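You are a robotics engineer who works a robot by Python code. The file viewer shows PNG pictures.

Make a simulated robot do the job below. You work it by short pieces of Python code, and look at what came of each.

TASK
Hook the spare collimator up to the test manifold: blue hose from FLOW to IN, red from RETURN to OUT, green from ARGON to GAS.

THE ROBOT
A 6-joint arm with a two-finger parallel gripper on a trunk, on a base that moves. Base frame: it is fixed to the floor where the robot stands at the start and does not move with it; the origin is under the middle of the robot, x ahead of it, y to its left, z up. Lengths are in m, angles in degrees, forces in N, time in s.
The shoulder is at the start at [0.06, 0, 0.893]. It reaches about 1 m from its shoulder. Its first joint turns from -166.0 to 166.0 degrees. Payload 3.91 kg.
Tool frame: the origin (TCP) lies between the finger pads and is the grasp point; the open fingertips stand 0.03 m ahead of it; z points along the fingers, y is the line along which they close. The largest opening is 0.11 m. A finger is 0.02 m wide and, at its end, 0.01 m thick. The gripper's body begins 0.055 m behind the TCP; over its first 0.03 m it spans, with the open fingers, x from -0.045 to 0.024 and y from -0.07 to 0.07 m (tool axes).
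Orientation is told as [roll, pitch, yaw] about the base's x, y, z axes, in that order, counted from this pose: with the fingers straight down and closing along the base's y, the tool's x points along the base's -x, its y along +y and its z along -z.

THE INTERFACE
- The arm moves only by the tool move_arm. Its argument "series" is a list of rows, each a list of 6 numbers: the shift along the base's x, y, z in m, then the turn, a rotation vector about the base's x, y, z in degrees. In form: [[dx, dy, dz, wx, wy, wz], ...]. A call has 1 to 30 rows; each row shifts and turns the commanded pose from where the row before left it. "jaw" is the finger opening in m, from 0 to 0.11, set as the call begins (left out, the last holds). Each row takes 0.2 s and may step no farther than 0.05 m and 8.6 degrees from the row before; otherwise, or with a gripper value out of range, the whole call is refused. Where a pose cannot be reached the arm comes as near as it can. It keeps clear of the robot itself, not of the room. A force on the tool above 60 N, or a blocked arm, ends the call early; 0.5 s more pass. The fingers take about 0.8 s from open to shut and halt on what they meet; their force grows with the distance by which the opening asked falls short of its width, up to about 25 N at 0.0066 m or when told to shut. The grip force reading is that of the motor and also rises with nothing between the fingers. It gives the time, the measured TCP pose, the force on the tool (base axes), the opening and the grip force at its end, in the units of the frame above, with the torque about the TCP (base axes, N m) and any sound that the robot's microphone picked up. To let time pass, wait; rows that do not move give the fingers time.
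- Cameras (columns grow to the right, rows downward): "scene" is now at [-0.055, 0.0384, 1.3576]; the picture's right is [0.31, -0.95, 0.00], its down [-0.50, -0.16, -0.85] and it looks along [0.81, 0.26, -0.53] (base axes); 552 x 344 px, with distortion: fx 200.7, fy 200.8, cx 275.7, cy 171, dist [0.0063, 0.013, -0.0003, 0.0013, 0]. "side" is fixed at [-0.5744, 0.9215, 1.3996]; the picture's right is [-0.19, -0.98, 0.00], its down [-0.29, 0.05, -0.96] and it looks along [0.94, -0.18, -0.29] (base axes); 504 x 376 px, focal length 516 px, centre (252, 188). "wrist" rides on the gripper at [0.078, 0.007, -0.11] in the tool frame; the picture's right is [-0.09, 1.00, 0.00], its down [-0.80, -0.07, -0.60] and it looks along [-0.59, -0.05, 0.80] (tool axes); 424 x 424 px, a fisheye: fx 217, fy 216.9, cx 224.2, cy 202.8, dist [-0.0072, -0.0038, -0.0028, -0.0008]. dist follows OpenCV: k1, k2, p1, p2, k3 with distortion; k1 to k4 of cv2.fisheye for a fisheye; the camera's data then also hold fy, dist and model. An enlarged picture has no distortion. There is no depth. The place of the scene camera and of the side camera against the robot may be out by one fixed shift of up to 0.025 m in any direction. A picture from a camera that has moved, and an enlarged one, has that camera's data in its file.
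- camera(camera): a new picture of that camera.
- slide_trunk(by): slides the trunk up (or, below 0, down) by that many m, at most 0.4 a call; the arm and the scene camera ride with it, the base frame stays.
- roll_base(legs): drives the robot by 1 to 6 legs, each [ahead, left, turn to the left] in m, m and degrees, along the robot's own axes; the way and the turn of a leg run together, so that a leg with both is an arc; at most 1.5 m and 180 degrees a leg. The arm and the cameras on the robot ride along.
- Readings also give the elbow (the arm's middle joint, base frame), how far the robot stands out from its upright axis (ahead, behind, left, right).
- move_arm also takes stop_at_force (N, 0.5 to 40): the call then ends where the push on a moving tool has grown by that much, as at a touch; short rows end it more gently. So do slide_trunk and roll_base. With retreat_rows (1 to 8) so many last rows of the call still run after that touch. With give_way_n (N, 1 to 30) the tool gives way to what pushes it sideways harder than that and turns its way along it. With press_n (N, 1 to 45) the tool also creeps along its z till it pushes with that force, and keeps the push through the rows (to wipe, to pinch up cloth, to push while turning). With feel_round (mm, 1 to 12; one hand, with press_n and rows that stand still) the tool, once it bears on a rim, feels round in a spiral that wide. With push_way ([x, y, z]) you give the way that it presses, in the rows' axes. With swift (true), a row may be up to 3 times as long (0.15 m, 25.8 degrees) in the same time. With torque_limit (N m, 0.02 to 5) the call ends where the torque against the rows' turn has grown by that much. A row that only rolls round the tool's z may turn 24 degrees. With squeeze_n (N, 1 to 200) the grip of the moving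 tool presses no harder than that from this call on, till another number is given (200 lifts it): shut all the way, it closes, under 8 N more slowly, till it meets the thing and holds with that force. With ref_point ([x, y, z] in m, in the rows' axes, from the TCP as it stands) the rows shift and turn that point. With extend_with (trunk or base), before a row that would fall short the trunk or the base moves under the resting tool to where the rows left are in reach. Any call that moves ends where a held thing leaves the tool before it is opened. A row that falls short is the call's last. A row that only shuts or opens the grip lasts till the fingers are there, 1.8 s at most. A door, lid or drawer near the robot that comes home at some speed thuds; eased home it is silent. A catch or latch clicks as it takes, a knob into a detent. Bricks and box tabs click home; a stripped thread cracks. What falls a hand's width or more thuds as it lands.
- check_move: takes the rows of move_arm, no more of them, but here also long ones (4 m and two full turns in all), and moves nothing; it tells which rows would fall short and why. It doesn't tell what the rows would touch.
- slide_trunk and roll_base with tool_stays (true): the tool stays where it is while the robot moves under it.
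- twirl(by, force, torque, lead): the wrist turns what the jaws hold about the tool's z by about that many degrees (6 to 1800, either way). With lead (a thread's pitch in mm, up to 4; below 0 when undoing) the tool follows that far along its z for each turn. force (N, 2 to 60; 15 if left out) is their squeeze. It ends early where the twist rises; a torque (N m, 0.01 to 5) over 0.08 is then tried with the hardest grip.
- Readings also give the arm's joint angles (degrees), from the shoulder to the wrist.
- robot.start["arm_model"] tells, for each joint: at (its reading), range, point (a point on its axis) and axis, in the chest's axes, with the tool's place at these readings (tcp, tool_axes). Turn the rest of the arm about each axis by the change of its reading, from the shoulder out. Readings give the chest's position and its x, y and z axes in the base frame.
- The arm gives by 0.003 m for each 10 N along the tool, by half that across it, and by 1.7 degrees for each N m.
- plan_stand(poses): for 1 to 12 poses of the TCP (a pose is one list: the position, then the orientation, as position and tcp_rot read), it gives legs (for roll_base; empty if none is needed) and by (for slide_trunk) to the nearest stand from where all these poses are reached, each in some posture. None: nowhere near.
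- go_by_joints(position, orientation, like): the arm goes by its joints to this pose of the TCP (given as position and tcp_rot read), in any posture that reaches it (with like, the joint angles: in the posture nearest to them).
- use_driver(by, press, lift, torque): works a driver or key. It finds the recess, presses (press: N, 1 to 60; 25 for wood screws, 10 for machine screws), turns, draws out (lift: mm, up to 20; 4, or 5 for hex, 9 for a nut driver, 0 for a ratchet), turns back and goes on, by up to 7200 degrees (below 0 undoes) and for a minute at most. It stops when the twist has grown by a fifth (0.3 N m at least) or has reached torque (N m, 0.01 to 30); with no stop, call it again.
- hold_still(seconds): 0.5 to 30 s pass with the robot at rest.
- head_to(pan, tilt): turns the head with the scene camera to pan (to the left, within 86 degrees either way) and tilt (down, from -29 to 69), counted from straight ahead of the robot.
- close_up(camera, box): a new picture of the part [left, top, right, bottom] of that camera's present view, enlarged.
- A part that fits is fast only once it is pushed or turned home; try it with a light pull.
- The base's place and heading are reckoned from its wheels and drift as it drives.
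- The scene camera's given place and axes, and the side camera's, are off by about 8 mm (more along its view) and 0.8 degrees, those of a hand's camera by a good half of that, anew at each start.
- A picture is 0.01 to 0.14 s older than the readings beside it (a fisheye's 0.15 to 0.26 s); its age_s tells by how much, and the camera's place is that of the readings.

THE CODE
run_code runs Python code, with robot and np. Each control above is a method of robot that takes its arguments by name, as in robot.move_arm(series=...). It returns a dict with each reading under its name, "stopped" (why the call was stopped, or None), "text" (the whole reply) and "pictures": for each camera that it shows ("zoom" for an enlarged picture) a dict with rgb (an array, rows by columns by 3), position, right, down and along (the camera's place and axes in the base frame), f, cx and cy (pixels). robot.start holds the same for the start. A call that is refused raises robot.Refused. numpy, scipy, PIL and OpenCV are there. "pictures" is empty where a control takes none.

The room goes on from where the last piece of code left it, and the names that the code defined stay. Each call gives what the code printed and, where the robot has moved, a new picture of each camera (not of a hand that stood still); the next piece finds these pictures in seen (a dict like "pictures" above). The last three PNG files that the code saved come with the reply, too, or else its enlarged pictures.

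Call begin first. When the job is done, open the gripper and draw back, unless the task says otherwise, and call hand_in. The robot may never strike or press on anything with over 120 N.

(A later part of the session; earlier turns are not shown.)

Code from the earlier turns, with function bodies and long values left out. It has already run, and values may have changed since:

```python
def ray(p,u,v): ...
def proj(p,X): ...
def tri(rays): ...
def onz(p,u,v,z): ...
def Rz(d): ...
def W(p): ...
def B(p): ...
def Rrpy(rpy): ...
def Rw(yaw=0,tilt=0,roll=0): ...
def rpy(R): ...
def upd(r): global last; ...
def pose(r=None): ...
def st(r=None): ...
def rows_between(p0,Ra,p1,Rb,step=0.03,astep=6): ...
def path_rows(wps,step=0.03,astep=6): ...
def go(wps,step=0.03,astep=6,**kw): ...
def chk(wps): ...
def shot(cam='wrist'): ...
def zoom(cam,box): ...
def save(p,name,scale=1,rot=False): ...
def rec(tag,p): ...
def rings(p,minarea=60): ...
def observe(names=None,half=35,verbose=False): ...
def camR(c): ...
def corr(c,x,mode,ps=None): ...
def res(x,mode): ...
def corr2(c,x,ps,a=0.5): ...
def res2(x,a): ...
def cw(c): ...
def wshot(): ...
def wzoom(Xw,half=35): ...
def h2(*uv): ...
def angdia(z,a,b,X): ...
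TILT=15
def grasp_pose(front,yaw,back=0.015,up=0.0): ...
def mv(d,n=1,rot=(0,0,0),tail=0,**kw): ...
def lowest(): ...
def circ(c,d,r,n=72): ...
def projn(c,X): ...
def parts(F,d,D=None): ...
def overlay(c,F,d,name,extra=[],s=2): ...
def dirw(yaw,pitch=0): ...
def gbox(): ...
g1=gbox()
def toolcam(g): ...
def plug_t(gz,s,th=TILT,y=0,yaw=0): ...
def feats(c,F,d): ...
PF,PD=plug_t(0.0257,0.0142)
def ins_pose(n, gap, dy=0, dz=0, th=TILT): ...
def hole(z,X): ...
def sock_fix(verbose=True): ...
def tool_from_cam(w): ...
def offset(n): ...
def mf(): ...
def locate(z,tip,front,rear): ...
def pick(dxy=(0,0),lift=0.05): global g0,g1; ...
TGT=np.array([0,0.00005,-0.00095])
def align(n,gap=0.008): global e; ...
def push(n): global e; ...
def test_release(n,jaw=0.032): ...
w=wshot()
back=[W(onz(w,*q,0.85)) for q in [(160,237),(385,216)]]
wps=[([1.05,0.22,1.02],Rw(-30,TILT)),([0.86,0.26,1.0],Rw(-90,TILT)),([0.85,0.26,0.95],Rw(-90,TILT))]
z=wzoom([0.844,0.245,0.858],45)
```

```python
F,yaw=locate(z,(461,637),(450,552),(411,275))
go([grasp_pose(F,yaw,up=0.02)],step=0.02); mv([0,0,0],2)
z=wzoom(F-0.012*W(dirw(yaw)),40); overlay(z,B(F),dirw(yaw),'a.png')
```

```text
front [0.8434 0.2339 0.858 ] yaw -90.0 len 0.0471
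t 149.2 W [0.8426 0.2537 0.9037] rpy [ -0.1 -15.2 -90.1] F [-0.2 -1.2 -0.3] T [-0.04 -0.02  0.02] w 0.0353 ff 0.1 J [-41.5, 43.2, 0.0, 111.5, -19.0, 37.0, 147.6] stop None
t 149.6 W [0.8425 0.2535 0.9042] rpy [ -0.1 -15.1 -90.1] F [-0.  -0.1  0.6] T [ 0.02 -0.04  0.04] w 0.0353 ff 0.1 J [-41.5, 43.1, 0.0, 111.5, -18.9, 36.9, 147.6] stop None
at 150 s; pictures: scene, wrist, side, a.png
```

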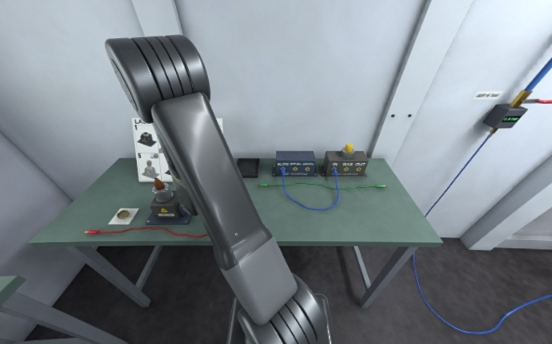

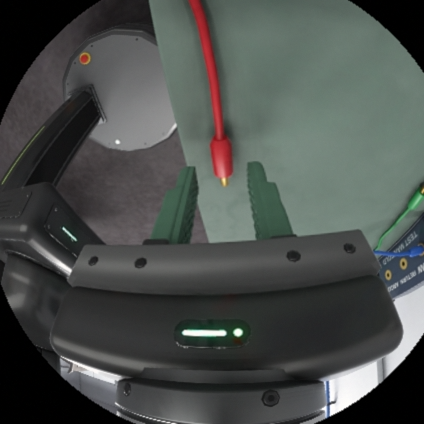

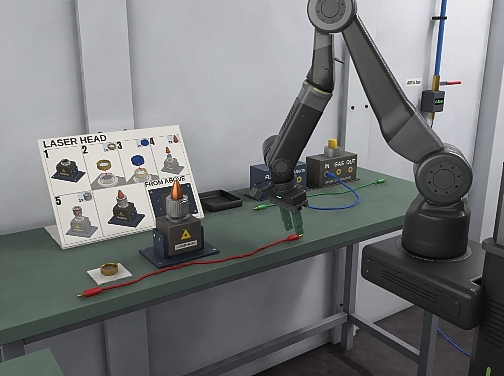

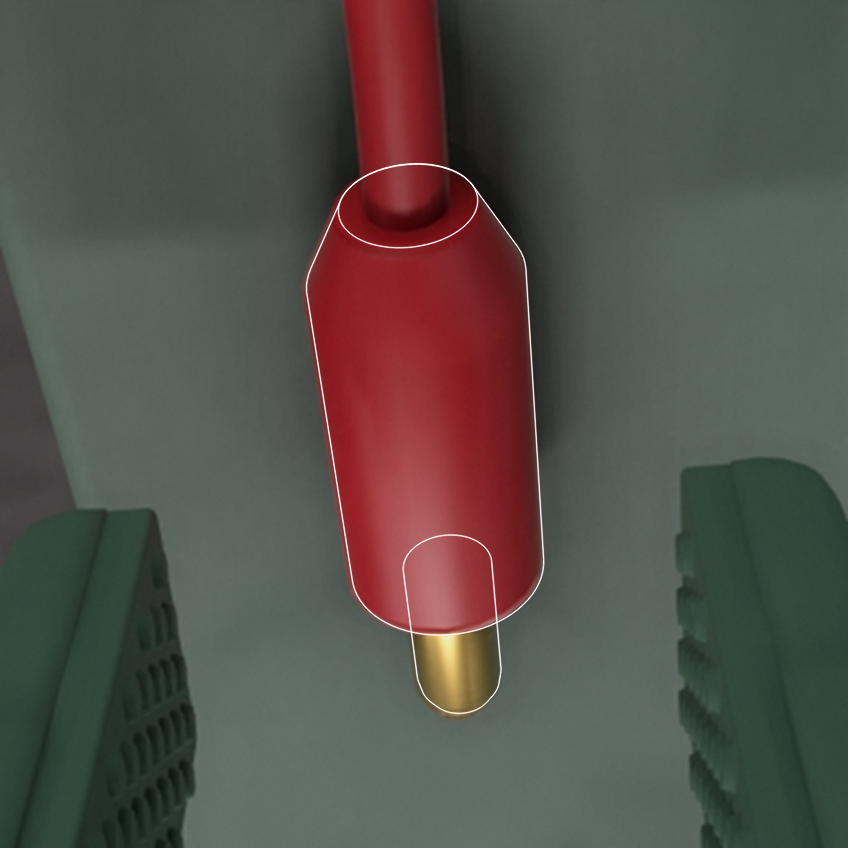

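```python
pick((0.0005,0.001),lift=0.03)
overlay(toolcam(g1),PF,PD,'a.png')
go([([0.86,0.15,0.915],Rw(-90,TILT)),([0.875,0.03,0.92],Rw(-90,TILT))],step=0.015)
save(zoom('scene',[75,160,275,260]),'b.png',2)
```

```text
t 150.4 W [0.8425 0.2548 0.8871] rpy [ -0.1 -15.1 -90.1] F [ 1.4 -0.4  0.3] T [-0.01  0.04  0.  ] w 0.0353 ff 0.0 J [-41.6, 45.6, 0.0, 111.5, -20.1, 34.7, 149.0] stop None
t 152.2 W [0.8427 0.2543 0.882 ] rpy [ -0.1 -15.1 -90.1] F [-0.1 -0.5 -1. ] T [0.01 0.02 0.01] w 0.0353 ff 0.1 J [-41.5, 46.4, 0.0, 111.6, -20.5, 33.8, 149.5] stop stopped in row 6: the force on the tool changed by as much as was asked; the commanded pose now lies on the row's line, as far along as the tool got
touch 0.8504
t 152.6 W [0.8427 0.2543 0.8821] rpy [ -0.1 -15.1 -90.1] F [-0.3 -0.9 -0.3] T [ 0.01 -0.04 -0.01] w 0.0353 ff 0.0 J [-41.5, 46.4, 0.0, 111.6, -20.5, 33.8, 149.5] stop None
t 153.8 W [0.8441 0.2543 0.8819] rpy [ -0.1 -15.1 -90.1] F [ 0.5 -0.2  1. ] T [-0.02  0.01 -0.01] w 0.0144 ff 24.3 J [-41.4, 46.3, 0.0, 111.5, -20.4, 34.0, 149.4] stop None
t 154.8 W [0.8445 0.2545 0.9124] rpy [ -0.1 -15.2 -90.1] F [ 0.1 -0.  -0.6] T [ 0.03 -0.01  0.  ] w 0.0144 ff 25.3 J [-41.6, 41.8, 0.0, 111.1, -18.2, 38.6, 146.7] stop None
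t 159.2 W [0.8743 0.0309 0.9201] rpy [ -0.1 -15.1 -90.1] F [-0.3  0.2  0.1] T [-0.03 -0.02  0.01] w 0.0144 ff 25.1 J [-6.7, 39.1, 0.0, 118.3, -33.0, 28.4, 126.4] stop None
at 159 s; pictures: scene, wrist, side, a.png, b.png
```

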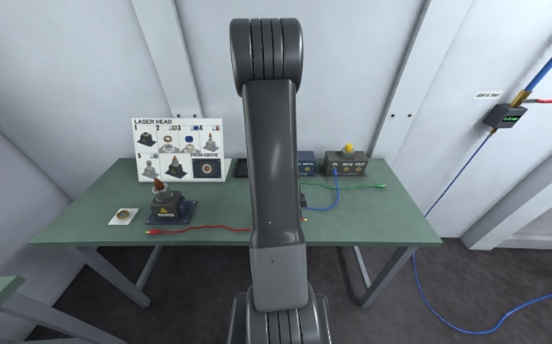

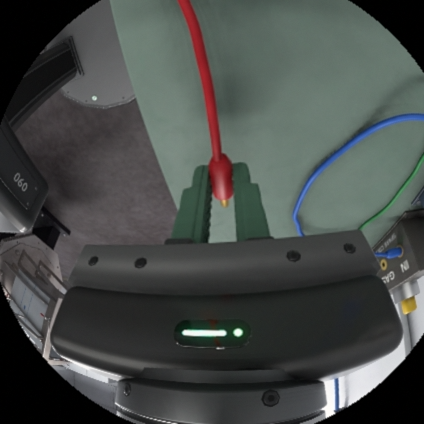

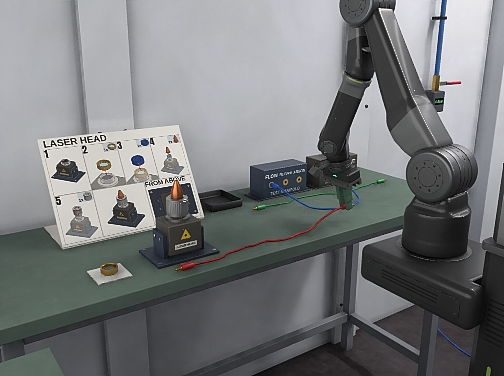

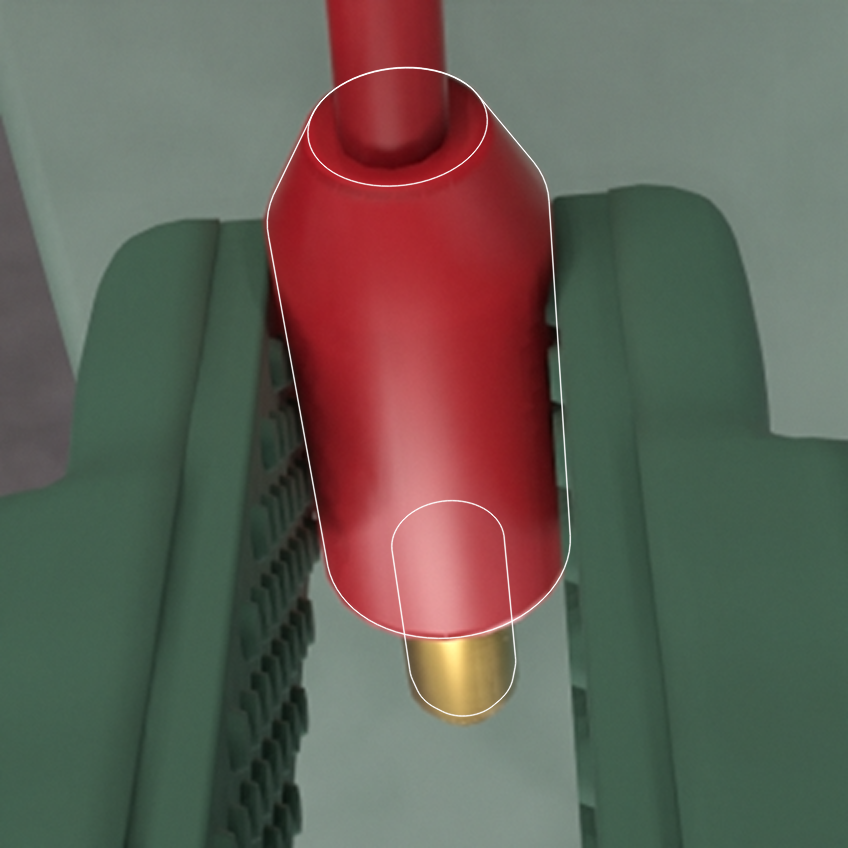

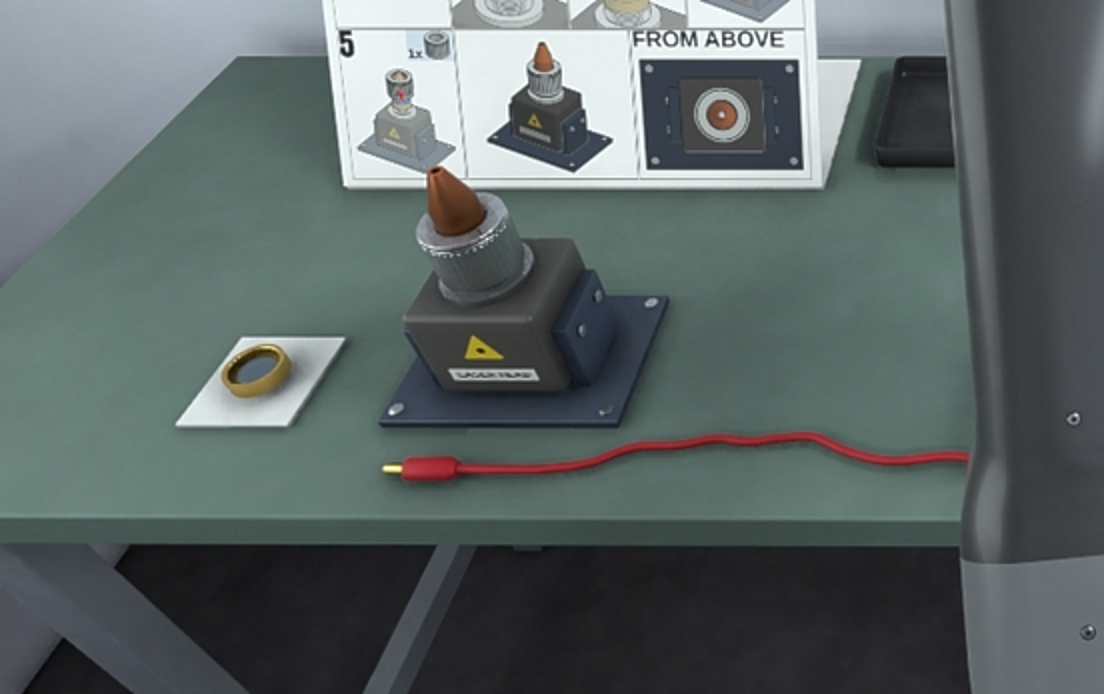

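```python
go([([0.93,-0.12,0.97],Rw(-88,TILT)),([1.03,-0.27,0.99],Rw(-75,TILT))],step=0.015)
save(zoom('side',[200,140,420,305]),'a.png',2)
```

```text
t 164.7 W [ 1.0301 -0.2704  0.9884] rpy [ -0.1 -14.6 -74.4] F [0.1 0.6 0. ] T [ 0.01 -0.01  0.04] w 0.0144 ff 24.7 J [26.1, 50.7, 0.0, 70.3, -14.2, 50.0, 56.4] stop None
at 165 s; pictures: scene, wrist, side, a.png
```

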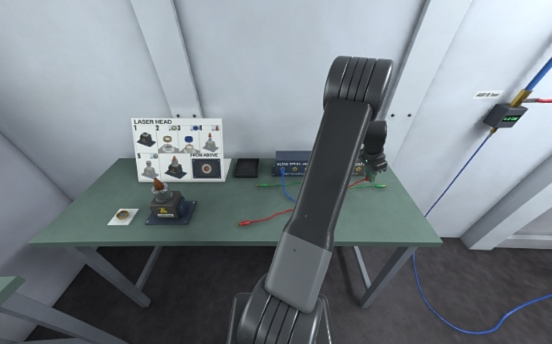

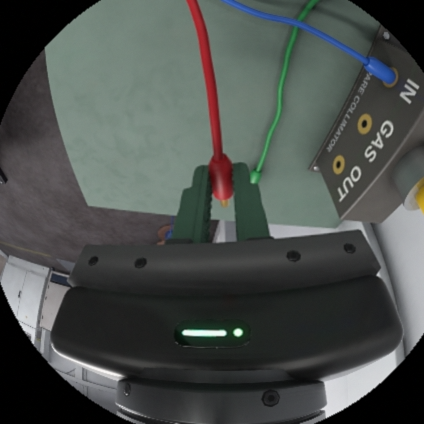

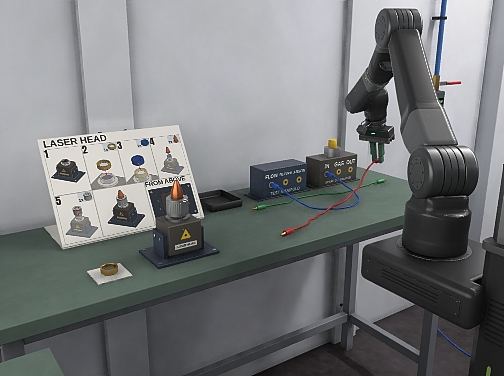

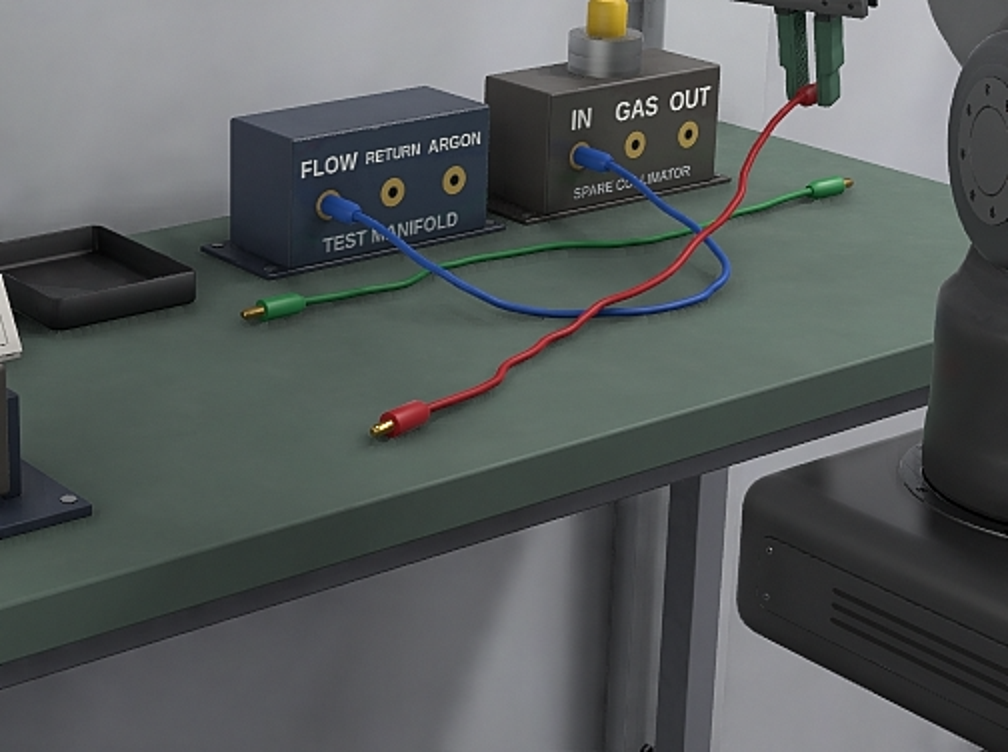

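```python
go([([1.08,-0.29,0.98],Rw(-30,TILT)),ins_pose('OUT',0.04,dz=0.02),ins_pose('OUT',0.02,dz=0.001)],step=0.012,astep=5); mv([0,0,0],2)
e=offset('OUT'); overlay(toolcam(gbox()),PF,PD,'a.png'); save(zoom('side',[200,140,420,305]),'b.png',2)
```

```text
t 169.3 W [ 1.1175 -0.2919  0.9271] rpy [  0.4 -14.9  -0.5] F [-0.1 -0.1 -1.1] T [ 0.01 -0.01 -0.01] w 0.0144 ff 24.9 J [29.5, 63.9, 0.0, 49.5, 9.4, 54.0, -34.1] stop None
t 169.8 W [ 1.1174 -0.2918  0.9271] rpy [  0.4 -14.9  -0.5] F [ 1.   0.3 -0.4] T [-0.01  0.01 -0.04] w 0.0144 ff 24.9 J [29.5, 63.9, 0.0, 49.6, 9.4, 54.0, -34.1] stop None
[('GAS', np.float64(9.1)), ('OUT', np.float64(8.6))] res 0.2 x [ 0.0011 -0.0008 -0.0008] [ 0.0715 -0.0001  0.0123]
OUT socket - tip (mm) [20.08  0.02 -3.18] yaw,pitch [-0.3 -0.1]
at 170 s; pictures: scene, wrist, side, a.png, b.png
```

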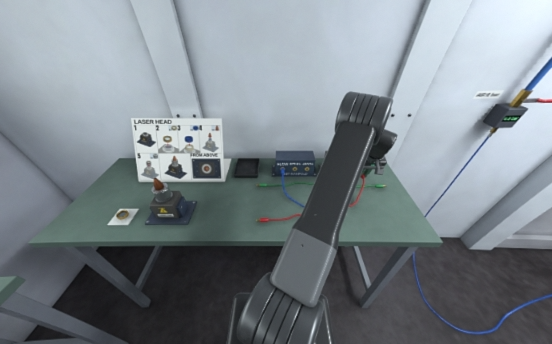

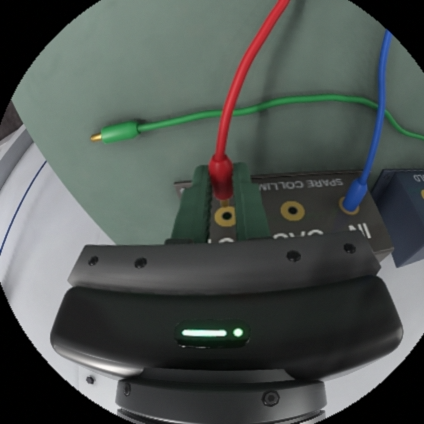

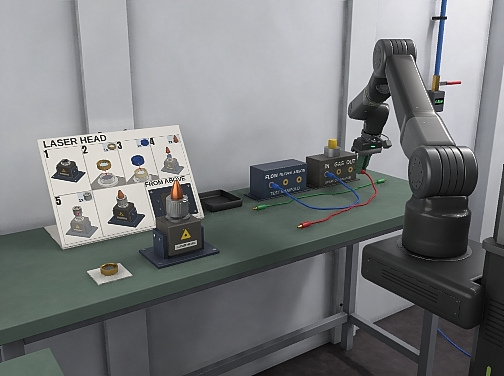

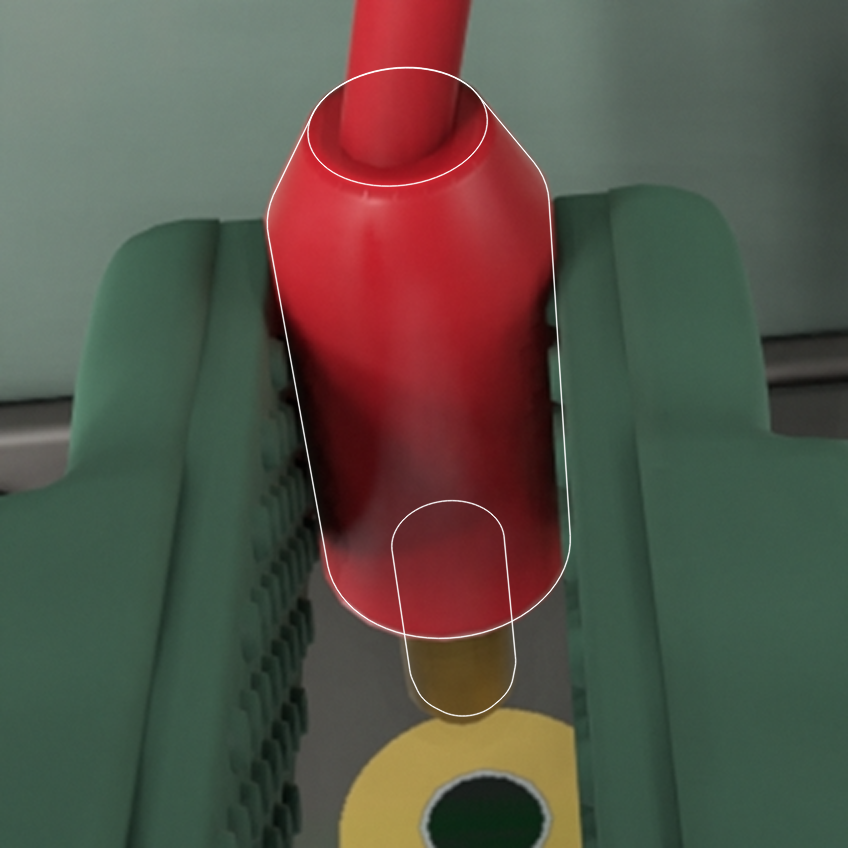

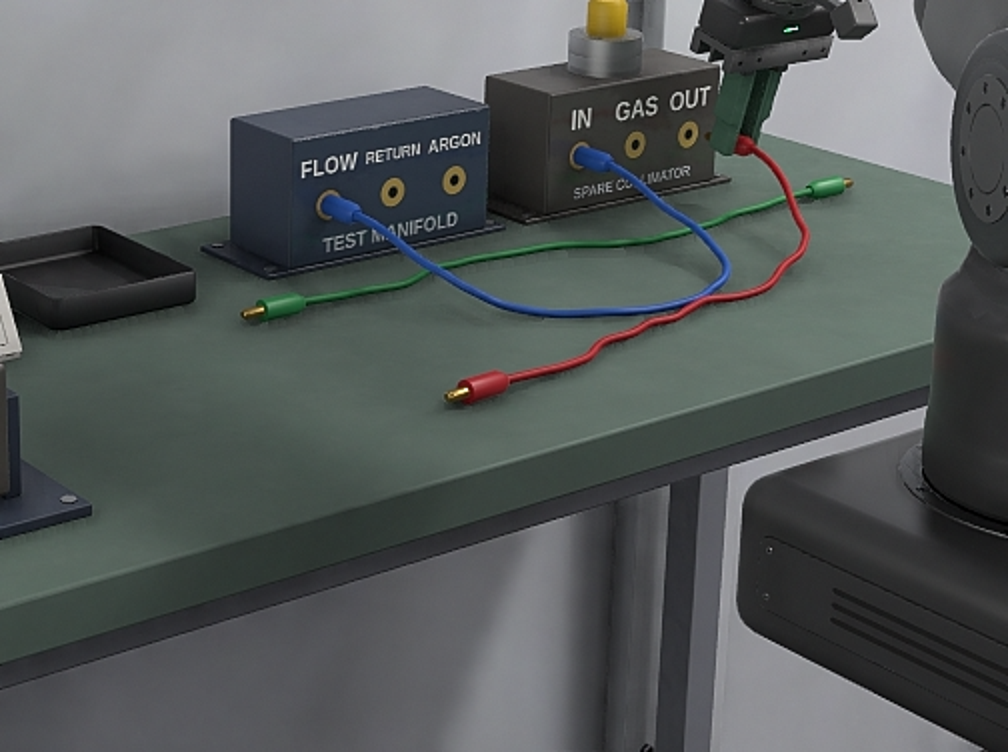

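```python
def align(n,gap=0.010):
    global e
    for i in range(4):
        e=offset(n); d=e-TGT-[gap,0,0]
        if np.abs(d[1:]).max()<0.00045 and abs(d[0])<0.003: break
        if i==3: break
        if i>0: d=d*[0,0.6,0.6]
        mv(d,2,tail=2)
    return e
align('OUT'); save(gbox(),'a.png',2); ok=push('OUT'); save(gbox(),'b.png',2)
```

```text
[('GAS', np.float64(9.1)), ('OUT', np.float64(8.6))] res 0.2 x [ 0.0011 -0.0008 -0.0008] [ 0.0717 -0.0001  0.0121]
OUT socket - tip (mm) [20.08  0.02 -3.18] yaw,pitch [-0.3 -0.1]
t 170.8 W [ 1.1262 -0.2905  0.9254] rpy [  0.4 -14.9  -0.5] F [ 0.1 -0.  -0.6] T [-0.01  0.02  0.01] w 0.0144 ff 25.0 J [29.1, 64.9, 0.0, 47.5, 9.2, 54.8, -33.4] stop None
[('GAS', np.float64(9.1)), ('OUT', np.float64(8.6))] res 0.1 x [ 0.0016 -0.0011  0.0004] [0.0549 0.052  0.0329]
OUT socket - tip (mm) [11.42 -0.57 -1.  ] yaw,pitch [-0.4 -0.1]
t 171.7 W [ 1.1257 -0.2909  0.9248] rpy [  0.5 -14.9  -0.5] F [-0.1 -0.2 -0.6] T [ 0.02 -0.01 -0.02] w 0.0144 ff 24.9 J [29.2, 65.0, 0.0, 47.4, 9.2, 54.9, -33.5] stop None
[('GAS', np.float64(9.2)), ('OUT', np.float64(8.6))] res 0.0 x [-0.0001 -0.0004 -0.0004] [ 0.0006 -0.0149  0.02  ]
OUT socket - tip (mm) [10.3   0.42 -1.16] yaw,pitch [-0.4 -0. ]
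t 173.6 W [ 1.1422 -0.2899  0.925 ] rpy [  0.5 -14.6  -0.4] F [-6.   1.4 -2.3] T [0.07 0.14 0.07] w 0.0144 ff 24.8 J [28.4, 67.1, 0.0, 43.2, 8.7, 57.3, -32.2] stop None
t 174.3 W [ 1.1423 -0.2899  0.925 ] rpy [  0.5 -14.6  -0.4] F [-5.   1.9 -1.1] T [0.04 0.16 0.05] w 0.0144 ff 24.6 J [28.4, 67.1, 0.0, 43.1, 8.7, 57.4, -32.2] stop None
[-5.1  1.8 -1.3]
[('GAS', np.float64(9.2))] res 0.0 x [0.     0.0001 0.0001] [-0.0031  0.0032 -0.0022]
OUT socket - tip (mm) [-6.31 -0.24  0.04] yaw,pitch [-0.3 -0.4]
t 176.9 W [ 1.1515 -0.2918  0.9254] rpy [  0.7 -14.1  -0.5] F [-13.4   0.7   0.2] T [ 0.05  0.27 -0.01] w 0.0144 ff 25.0 J [27.9, 68.5, 0.0, 40.2, 8.2, 59.1, -31.2] stop None heard=snap
t 177.6 W [ 1.1515 -0.2918  0.9254] rpy [  0.7 -14.1  -0.5] F [-13.    0.6  -0.8] T [0.02 0.27 0.03] w 0.0144 ff 24.8 J [27.9, 68.5, 0.0, 40.1, 8.2, 59.2, -31.2] stop None
[-13.    0.8  -0.3]
[('GAS', np.float64(9.2))] res 0.1 x [-0.0004 -0.0011 -0.001 ] [ 0.0391 -0.0361  0.0258]
OUT socket - tip (mm) [-15.87   0.03  -0.22] yaw,pitch [-0.4 -0.9]
at 178 s; pictures: scene, wrist, side, a.png, b.png
```

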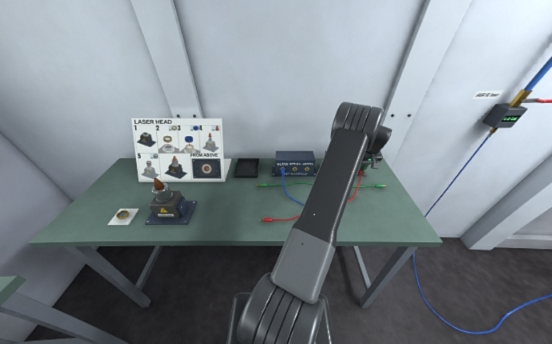

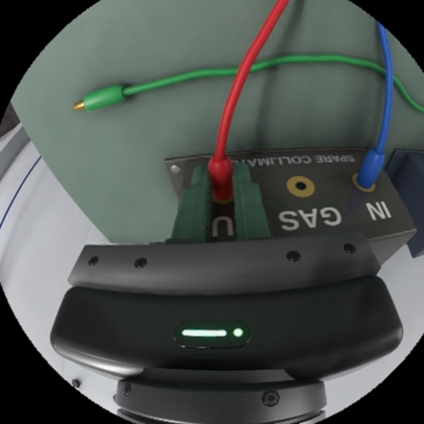

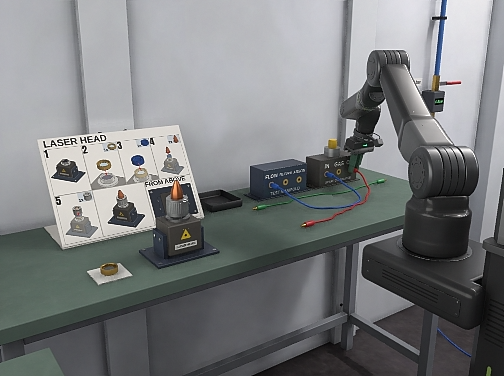

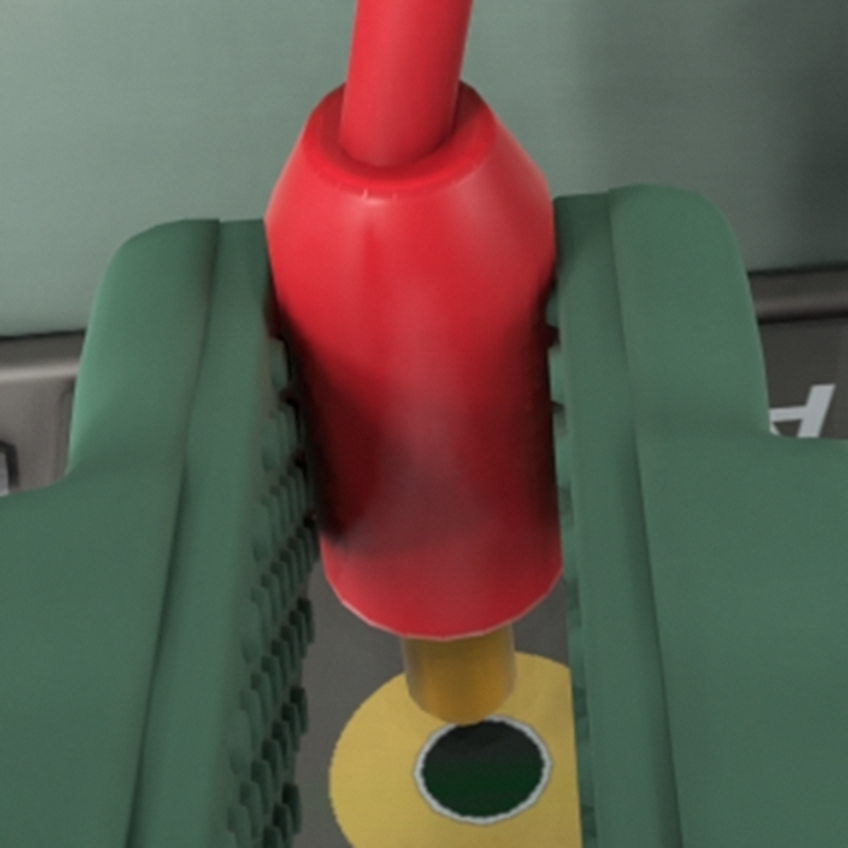

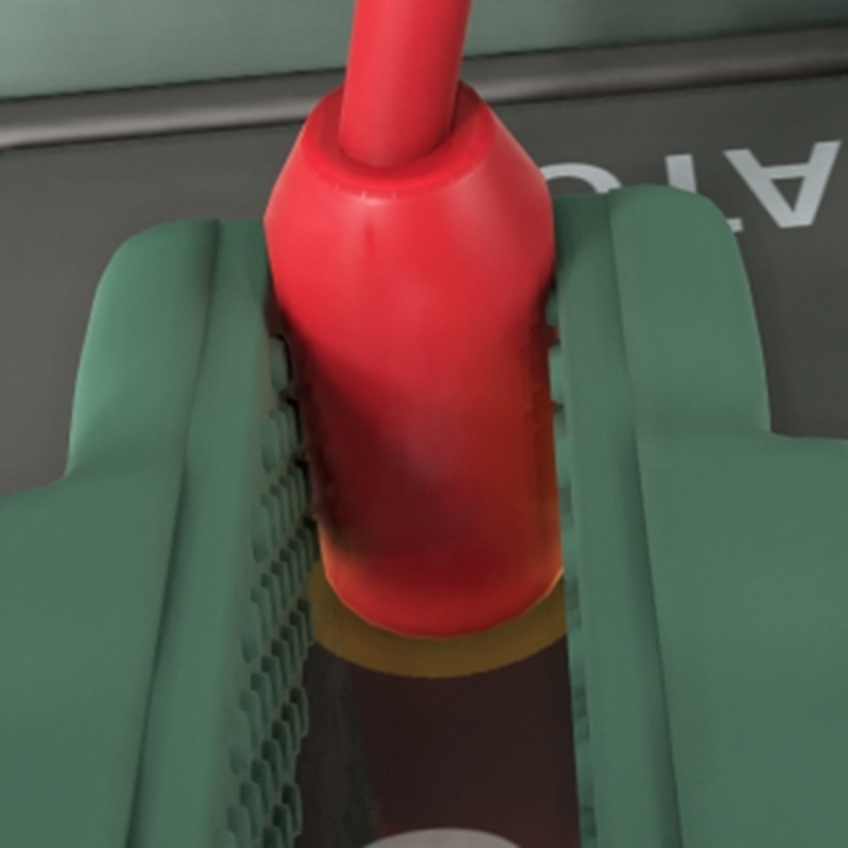

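```python
test_release('OUT')
print(W(onz(shot('scene'),264,220,0.858)))
go([([1.07,-0.27,1.03],Rw(0,TILT)),([0.95,0.0,1.02],Rw(60,TILT)),([0.91,0.11,0.95],Rw(95,TILT))],jaw=0.035); mv([0,0,0],2)
z=wzoom([0.91,0.135,0.858],45); save(z,'b.png',2)
```

```text
t 178.7 W [ 1.1514 -0.2917  0.9251] rpy [  0.4 -14.7  -0.5] F [-1.5 -1.1 -2. ] T [-0.03  0.13 -0.02] w 0.0144 ff 25.2 J [28.0, 68.0, 0.0, 41.2, 8.4, 58.1, -31.5] stop None
[-1.8 -1.3 -1.8]
t 179.6 W [ 1.1513 -0.2917  0.925 ] rpy [  0.4 -14.9  -0.6] F [ 4.7 -2.1 -5.7] T [-0.05  0.06 -0.05] w 0.0144 ff 24.8 J [28.0, 67.7, 0.0, 41.7, 8.5, 57.6, -31.6] stop None
[ 4.3 -1.4 -5.4]
[('GAS', np.float64(9.2))] res 0.0 x [-0.0001 -0.001  -0.0006] [ 0.033  -0.0195  0.0282]
OUT socket - tip (mm) [-15.77   0.05  -0.45] yaw,pitch [-0.5 -0.1]
t 180.5 W [ 1.1514 -0.2917  0.9251] rpy [  0.4 -14.9  -0.6] F [ 1.1 -0.7 -2.5] T [-0.03  0.05 -0.05] w 0.0144 ff 25.5 J [28.0, 68.0, 0.0, 41.3, 8.5, 57.9, -31.6] stop None
[ 0.9  0.1 -2.7]
[('GAS', np.float64(9.2))] res 0.0 x [-0.     -0.0011 -0.0006] [ 0.0342 -0.0175  0.0304]
OUT socket - tip (mm) [-15.75   0.05  -0.48] yaw,pitch [-0.5 -0.1]
t 181.7 W [ 1.1529 -0.2903  0.9259] rpy [  0.5 -15.1  -0.2] F [ 1.3 -0.2 -0.5] T [0.02 0.   0.  ] w 0.0317 ff 0.0 J [28.1, 67.9, 0.0, 41.2, 8.8, 58.0, -32.0] stop None
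t 182.8 W [ 1.1411 -0.2917  0.9695] rpy [  0.5 -15.1  -0.2] F [ 0.4 -1.1 -0.1] T [0.01 0.01 0.  ] w 0.0317 ff 0.1 J [28.6, 63.4, 0.0, 42.8, 8.6, 60.9, -32.0] stop None
[0.8963 0.143  0.858 ]
t 188.0 W [0.9112 0.1105 0.9514] rpy [  0.  -14.9  95. ] F [ 0.3 -0.2  0.5] T [-0.01 -0.02  0.  ] w 0.0342 ff 0.0 J [-3.1, 36.4, 0.0, 101.8, 21.6, 44.4, -107.9] stop None
t 188.5 W [0.9111 0.1105 0.9514] rpy [  0.  -14.9  95. ] F [-0.7 -0.4 -0.9] T [ 0.02 -0.03  0.03] w 0.0342 ff 0.1 J [-3.1, 36.4, 0.0, 101.8, 21.6, 44.4, -107.9] stop None
at 189 s; pictures: scene, wrist, side, a.png, b.png
```

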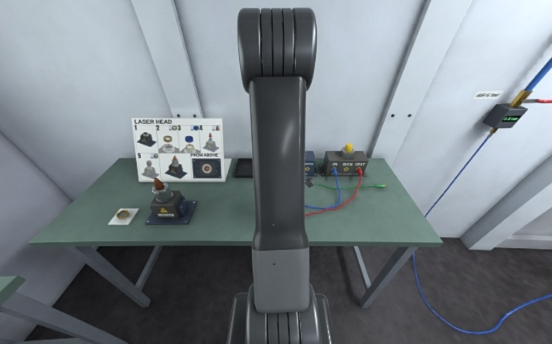

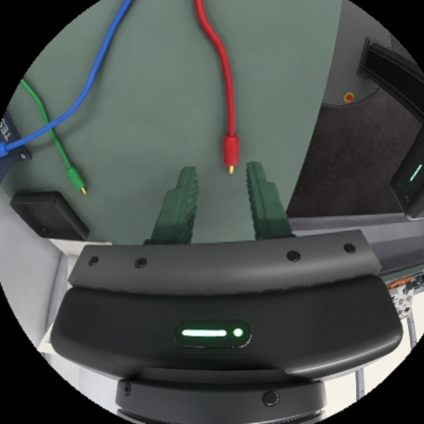

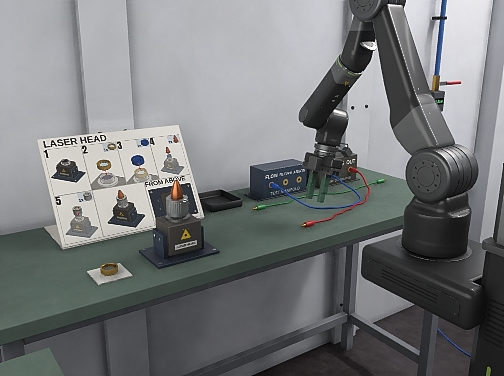

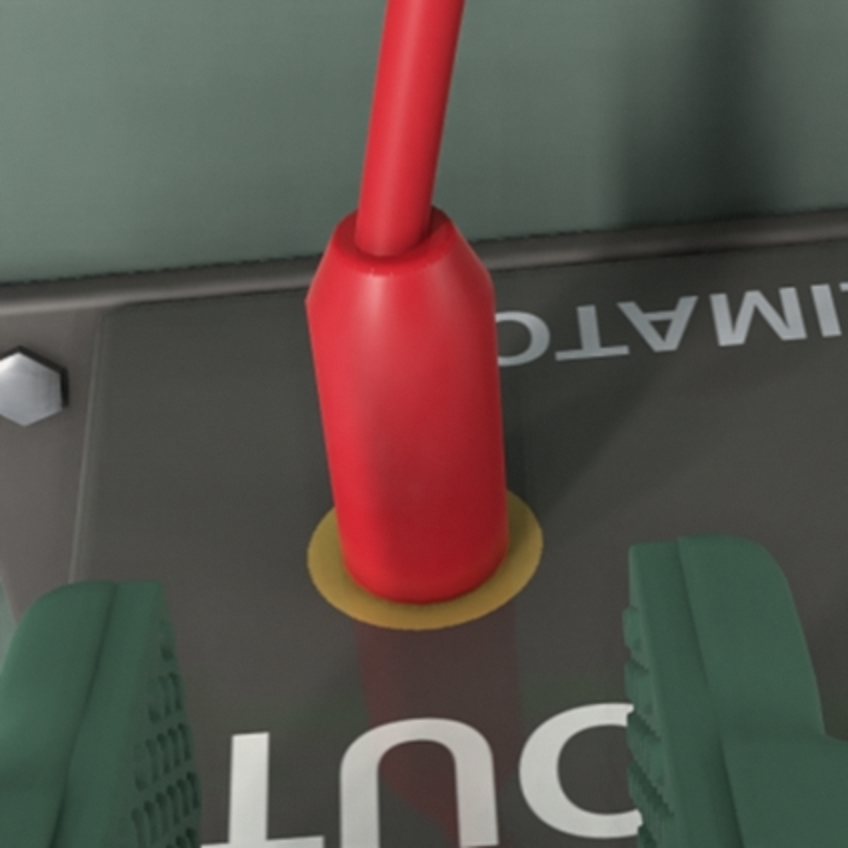

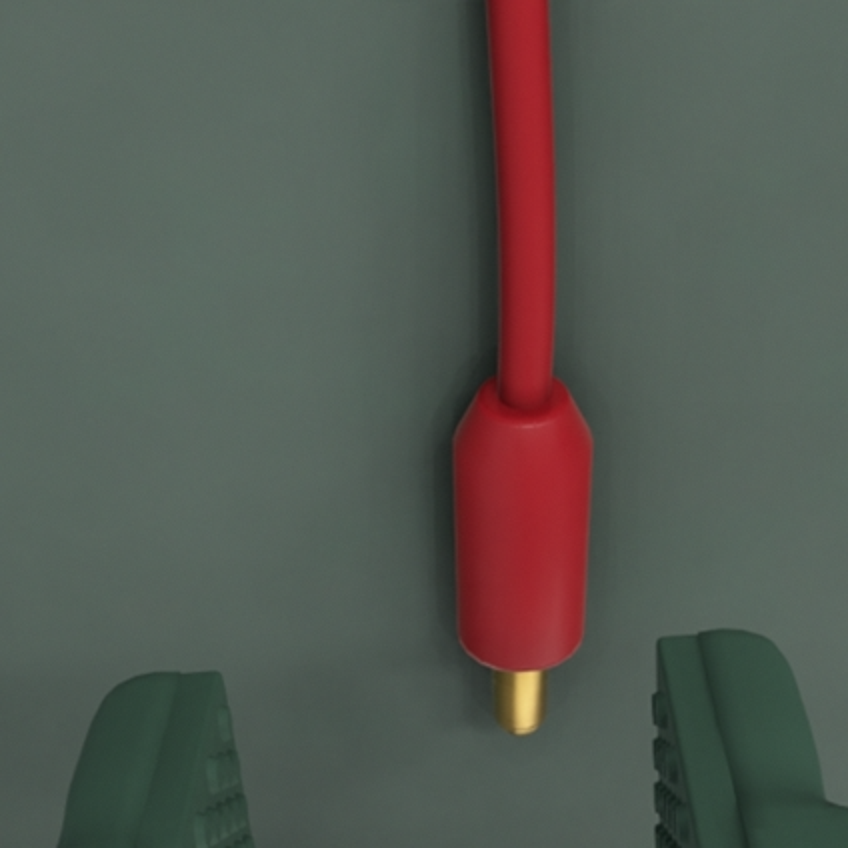

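```python
F,yaw=locate(z,(520,708),(521,632),(526,396))
go([grasp_pose(F,yaw,up=0.02)],step=0.02); mv([0,0,0],2)
z=wzoom(F-0.012*W(dirw(yaw)),40); overlay(z,B(F),dirw(yaw),'a.png')
```

```text
front [0.8992 0.1605 0.858 ] yaw 91.1 len 0.047
t 189.6 W [0.8988 0.1387 0.9024] rpy [  0.  -14.9  91.1] F [ 1.  -0.7 -1. ] T [ 0.01  0.03 -0.02] w 0.0342 ff 0.1 J [-7.1, 41.9, 0.0, 104.7, 26.7, 34.7, -106.4] stop None
t 190.3 W [0.8988 0.1387 0.9029] rpy [  0.  -14.9  91.1] F [ 0.4  0.5 -0.6] T [0.01 0.03 0.  ] w 0.0342 ff 0.1 J [-7.1, 41.8, 0.0, 104.7, 26.7, 34.8, -106.4] stop None
at 190 s; pictures: scene, wrist, side, a.png
```

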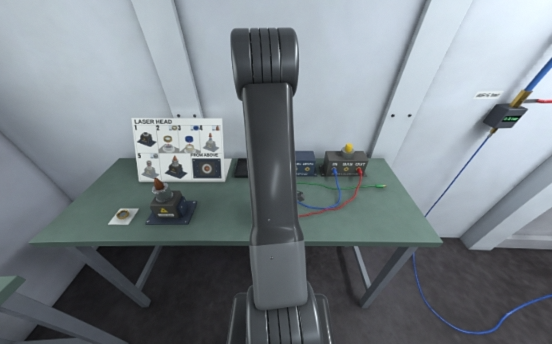

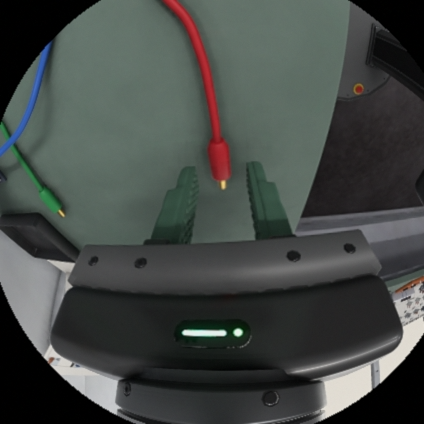

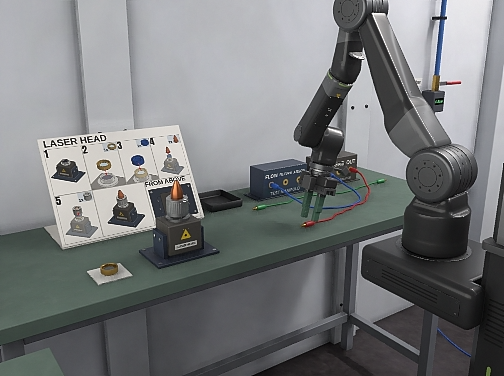

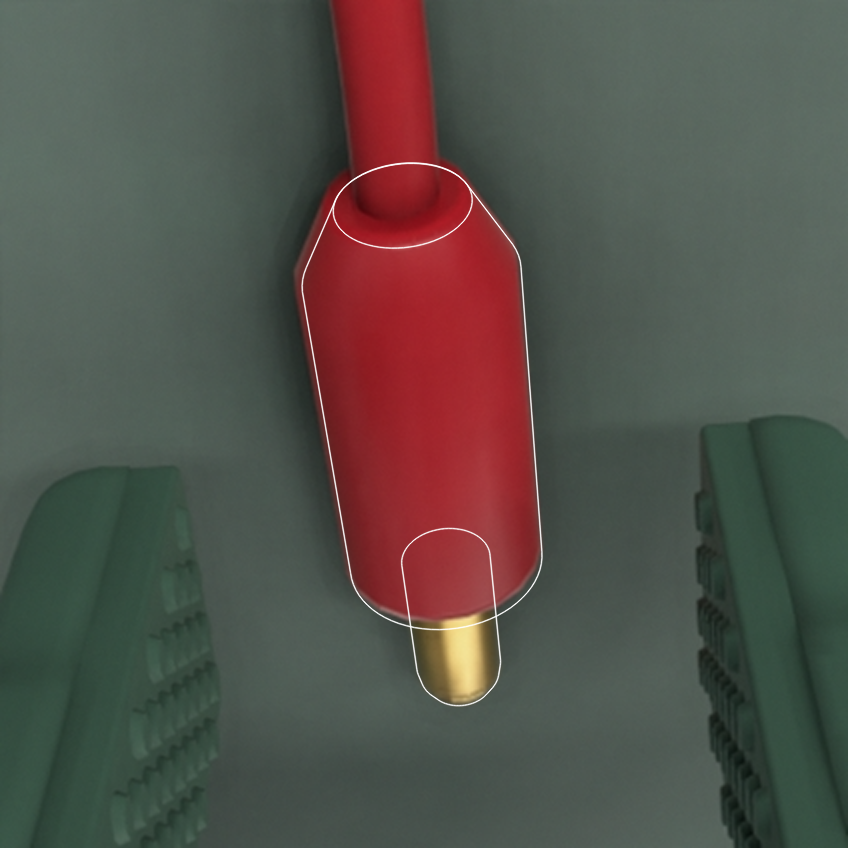

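```python
pick((0.0005,-0.0005),lift=0.04)
overlay(toolcam(g1),PF,PD,'a.png')
go([([0.96,0.09,0.98],Rw(65,TILT)),([1.04,0.03,0.99],Rw(15,TILT)),ins_pose('RETURN',0.04,dz=0.025),ins_pose('RETURN',0.02,dz=0.001)],step=0.015,astep=5); mv([0,0,0],2)
e=offset('RETURN'); overlay(toolcam(gbox()),PF,PD,'b.png'); save(zoom('side',[200,140,420,305]),'c.png',2)
```

```text
t 191.0 W [0.8988 0.1385 0.8881] rpy [  0.  -15.   91.1] F [ 0.1  0.6 -0.3] T [0.01 0.02 0.  ] w 0.0342 ff 0.1 J [-6.9, 44.1, 0.0, 104.4, 28.1, 33.1, -108.2] stop None
t 192.8 W [0.8987 0.1378 0.8825] rpy [  0.  -14.9  91.1] F [-0.5  0.  -0.8] T [ 0.01 -0.04  0.01] w 0.0342 ff 0.1 J [-6.9, 44.9, 0.0, 104.3, 28.6, 32.4, -108.8] stop stopped in row 7: the force on the tool changed by as much as was asked; the commanded pose now lies on the row's line, as far along as the tool got
touch 0.8509
t 193.3 W [0.8987 0.1378 0.8826] rpy [ -0.1 -15.   91.1] F [0.5 0.1 0.9] T [-0.01  0.01  0.03] w 0.0342 ff 0.0 J [-6.9, 44.9, 0.0, 104.4, 28.6, 32.4, -108.9] stop None
t 194.7 W [0.8988 0.1379 0.883 ] rpy [  0.  -14.9  91. ] F [ 0.4 -0.9  0. ] T [-0.02  0.01  0.02] w 0.0145 ff 25.5 J [-6.9, 44.8, 0.0, 104.3, 28.5, 32.5, -108.7] stop None
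t 195.7 W [0.8987 0.1381 0.9225] rpy [ -0.1 -14.9  91. ] F [ 0.   0.  -0.3] T [-0.02 -0.04 -0.03] w 0.0145 ff 24.8 J [-7.2, 39.0, 0.0, 104.7, 25.0, 37.3, -104.2] stop None
t 201.1 W [1.1158 0.0173 0.9239] rpy [  0.  -15.2  -0.1] F [ 1.  -0.1 -0.3] T [-0.03  0.02  0.02] w 0.0146 ff 25.0 J [1.2, 52.2, 0.0, 78.1, 0.3, 34.6, -1.5] stop None
t 201.5 W [1.1157 0.0174 0.9242] rpy [ -0.1 -15.2  -0.1] F [-0.8 -0.2 -0.5] T [ 0.    0.   -0.01] w 0.0146 ff 25.3 J [1.2, 52.2, 0.0, 78.1, 0.3, 34.6, -1.6] stop None
[('RETURN', np.float64(8.7)), ('ARGON', np.float64(9.0)), ('GAS', np.float64(11.3))] res 0.6 x [-0.0004 -0.0012 -0.0011] [-0.0584 -0.0507 -0.0346]
RETURN socket - tip (mm) [20.03  0.4  -0.86] yaw,pitch [-0.1  0.1]
at 202 s; pictures: scene, wrist, side, a.png, b.png, c.png
```

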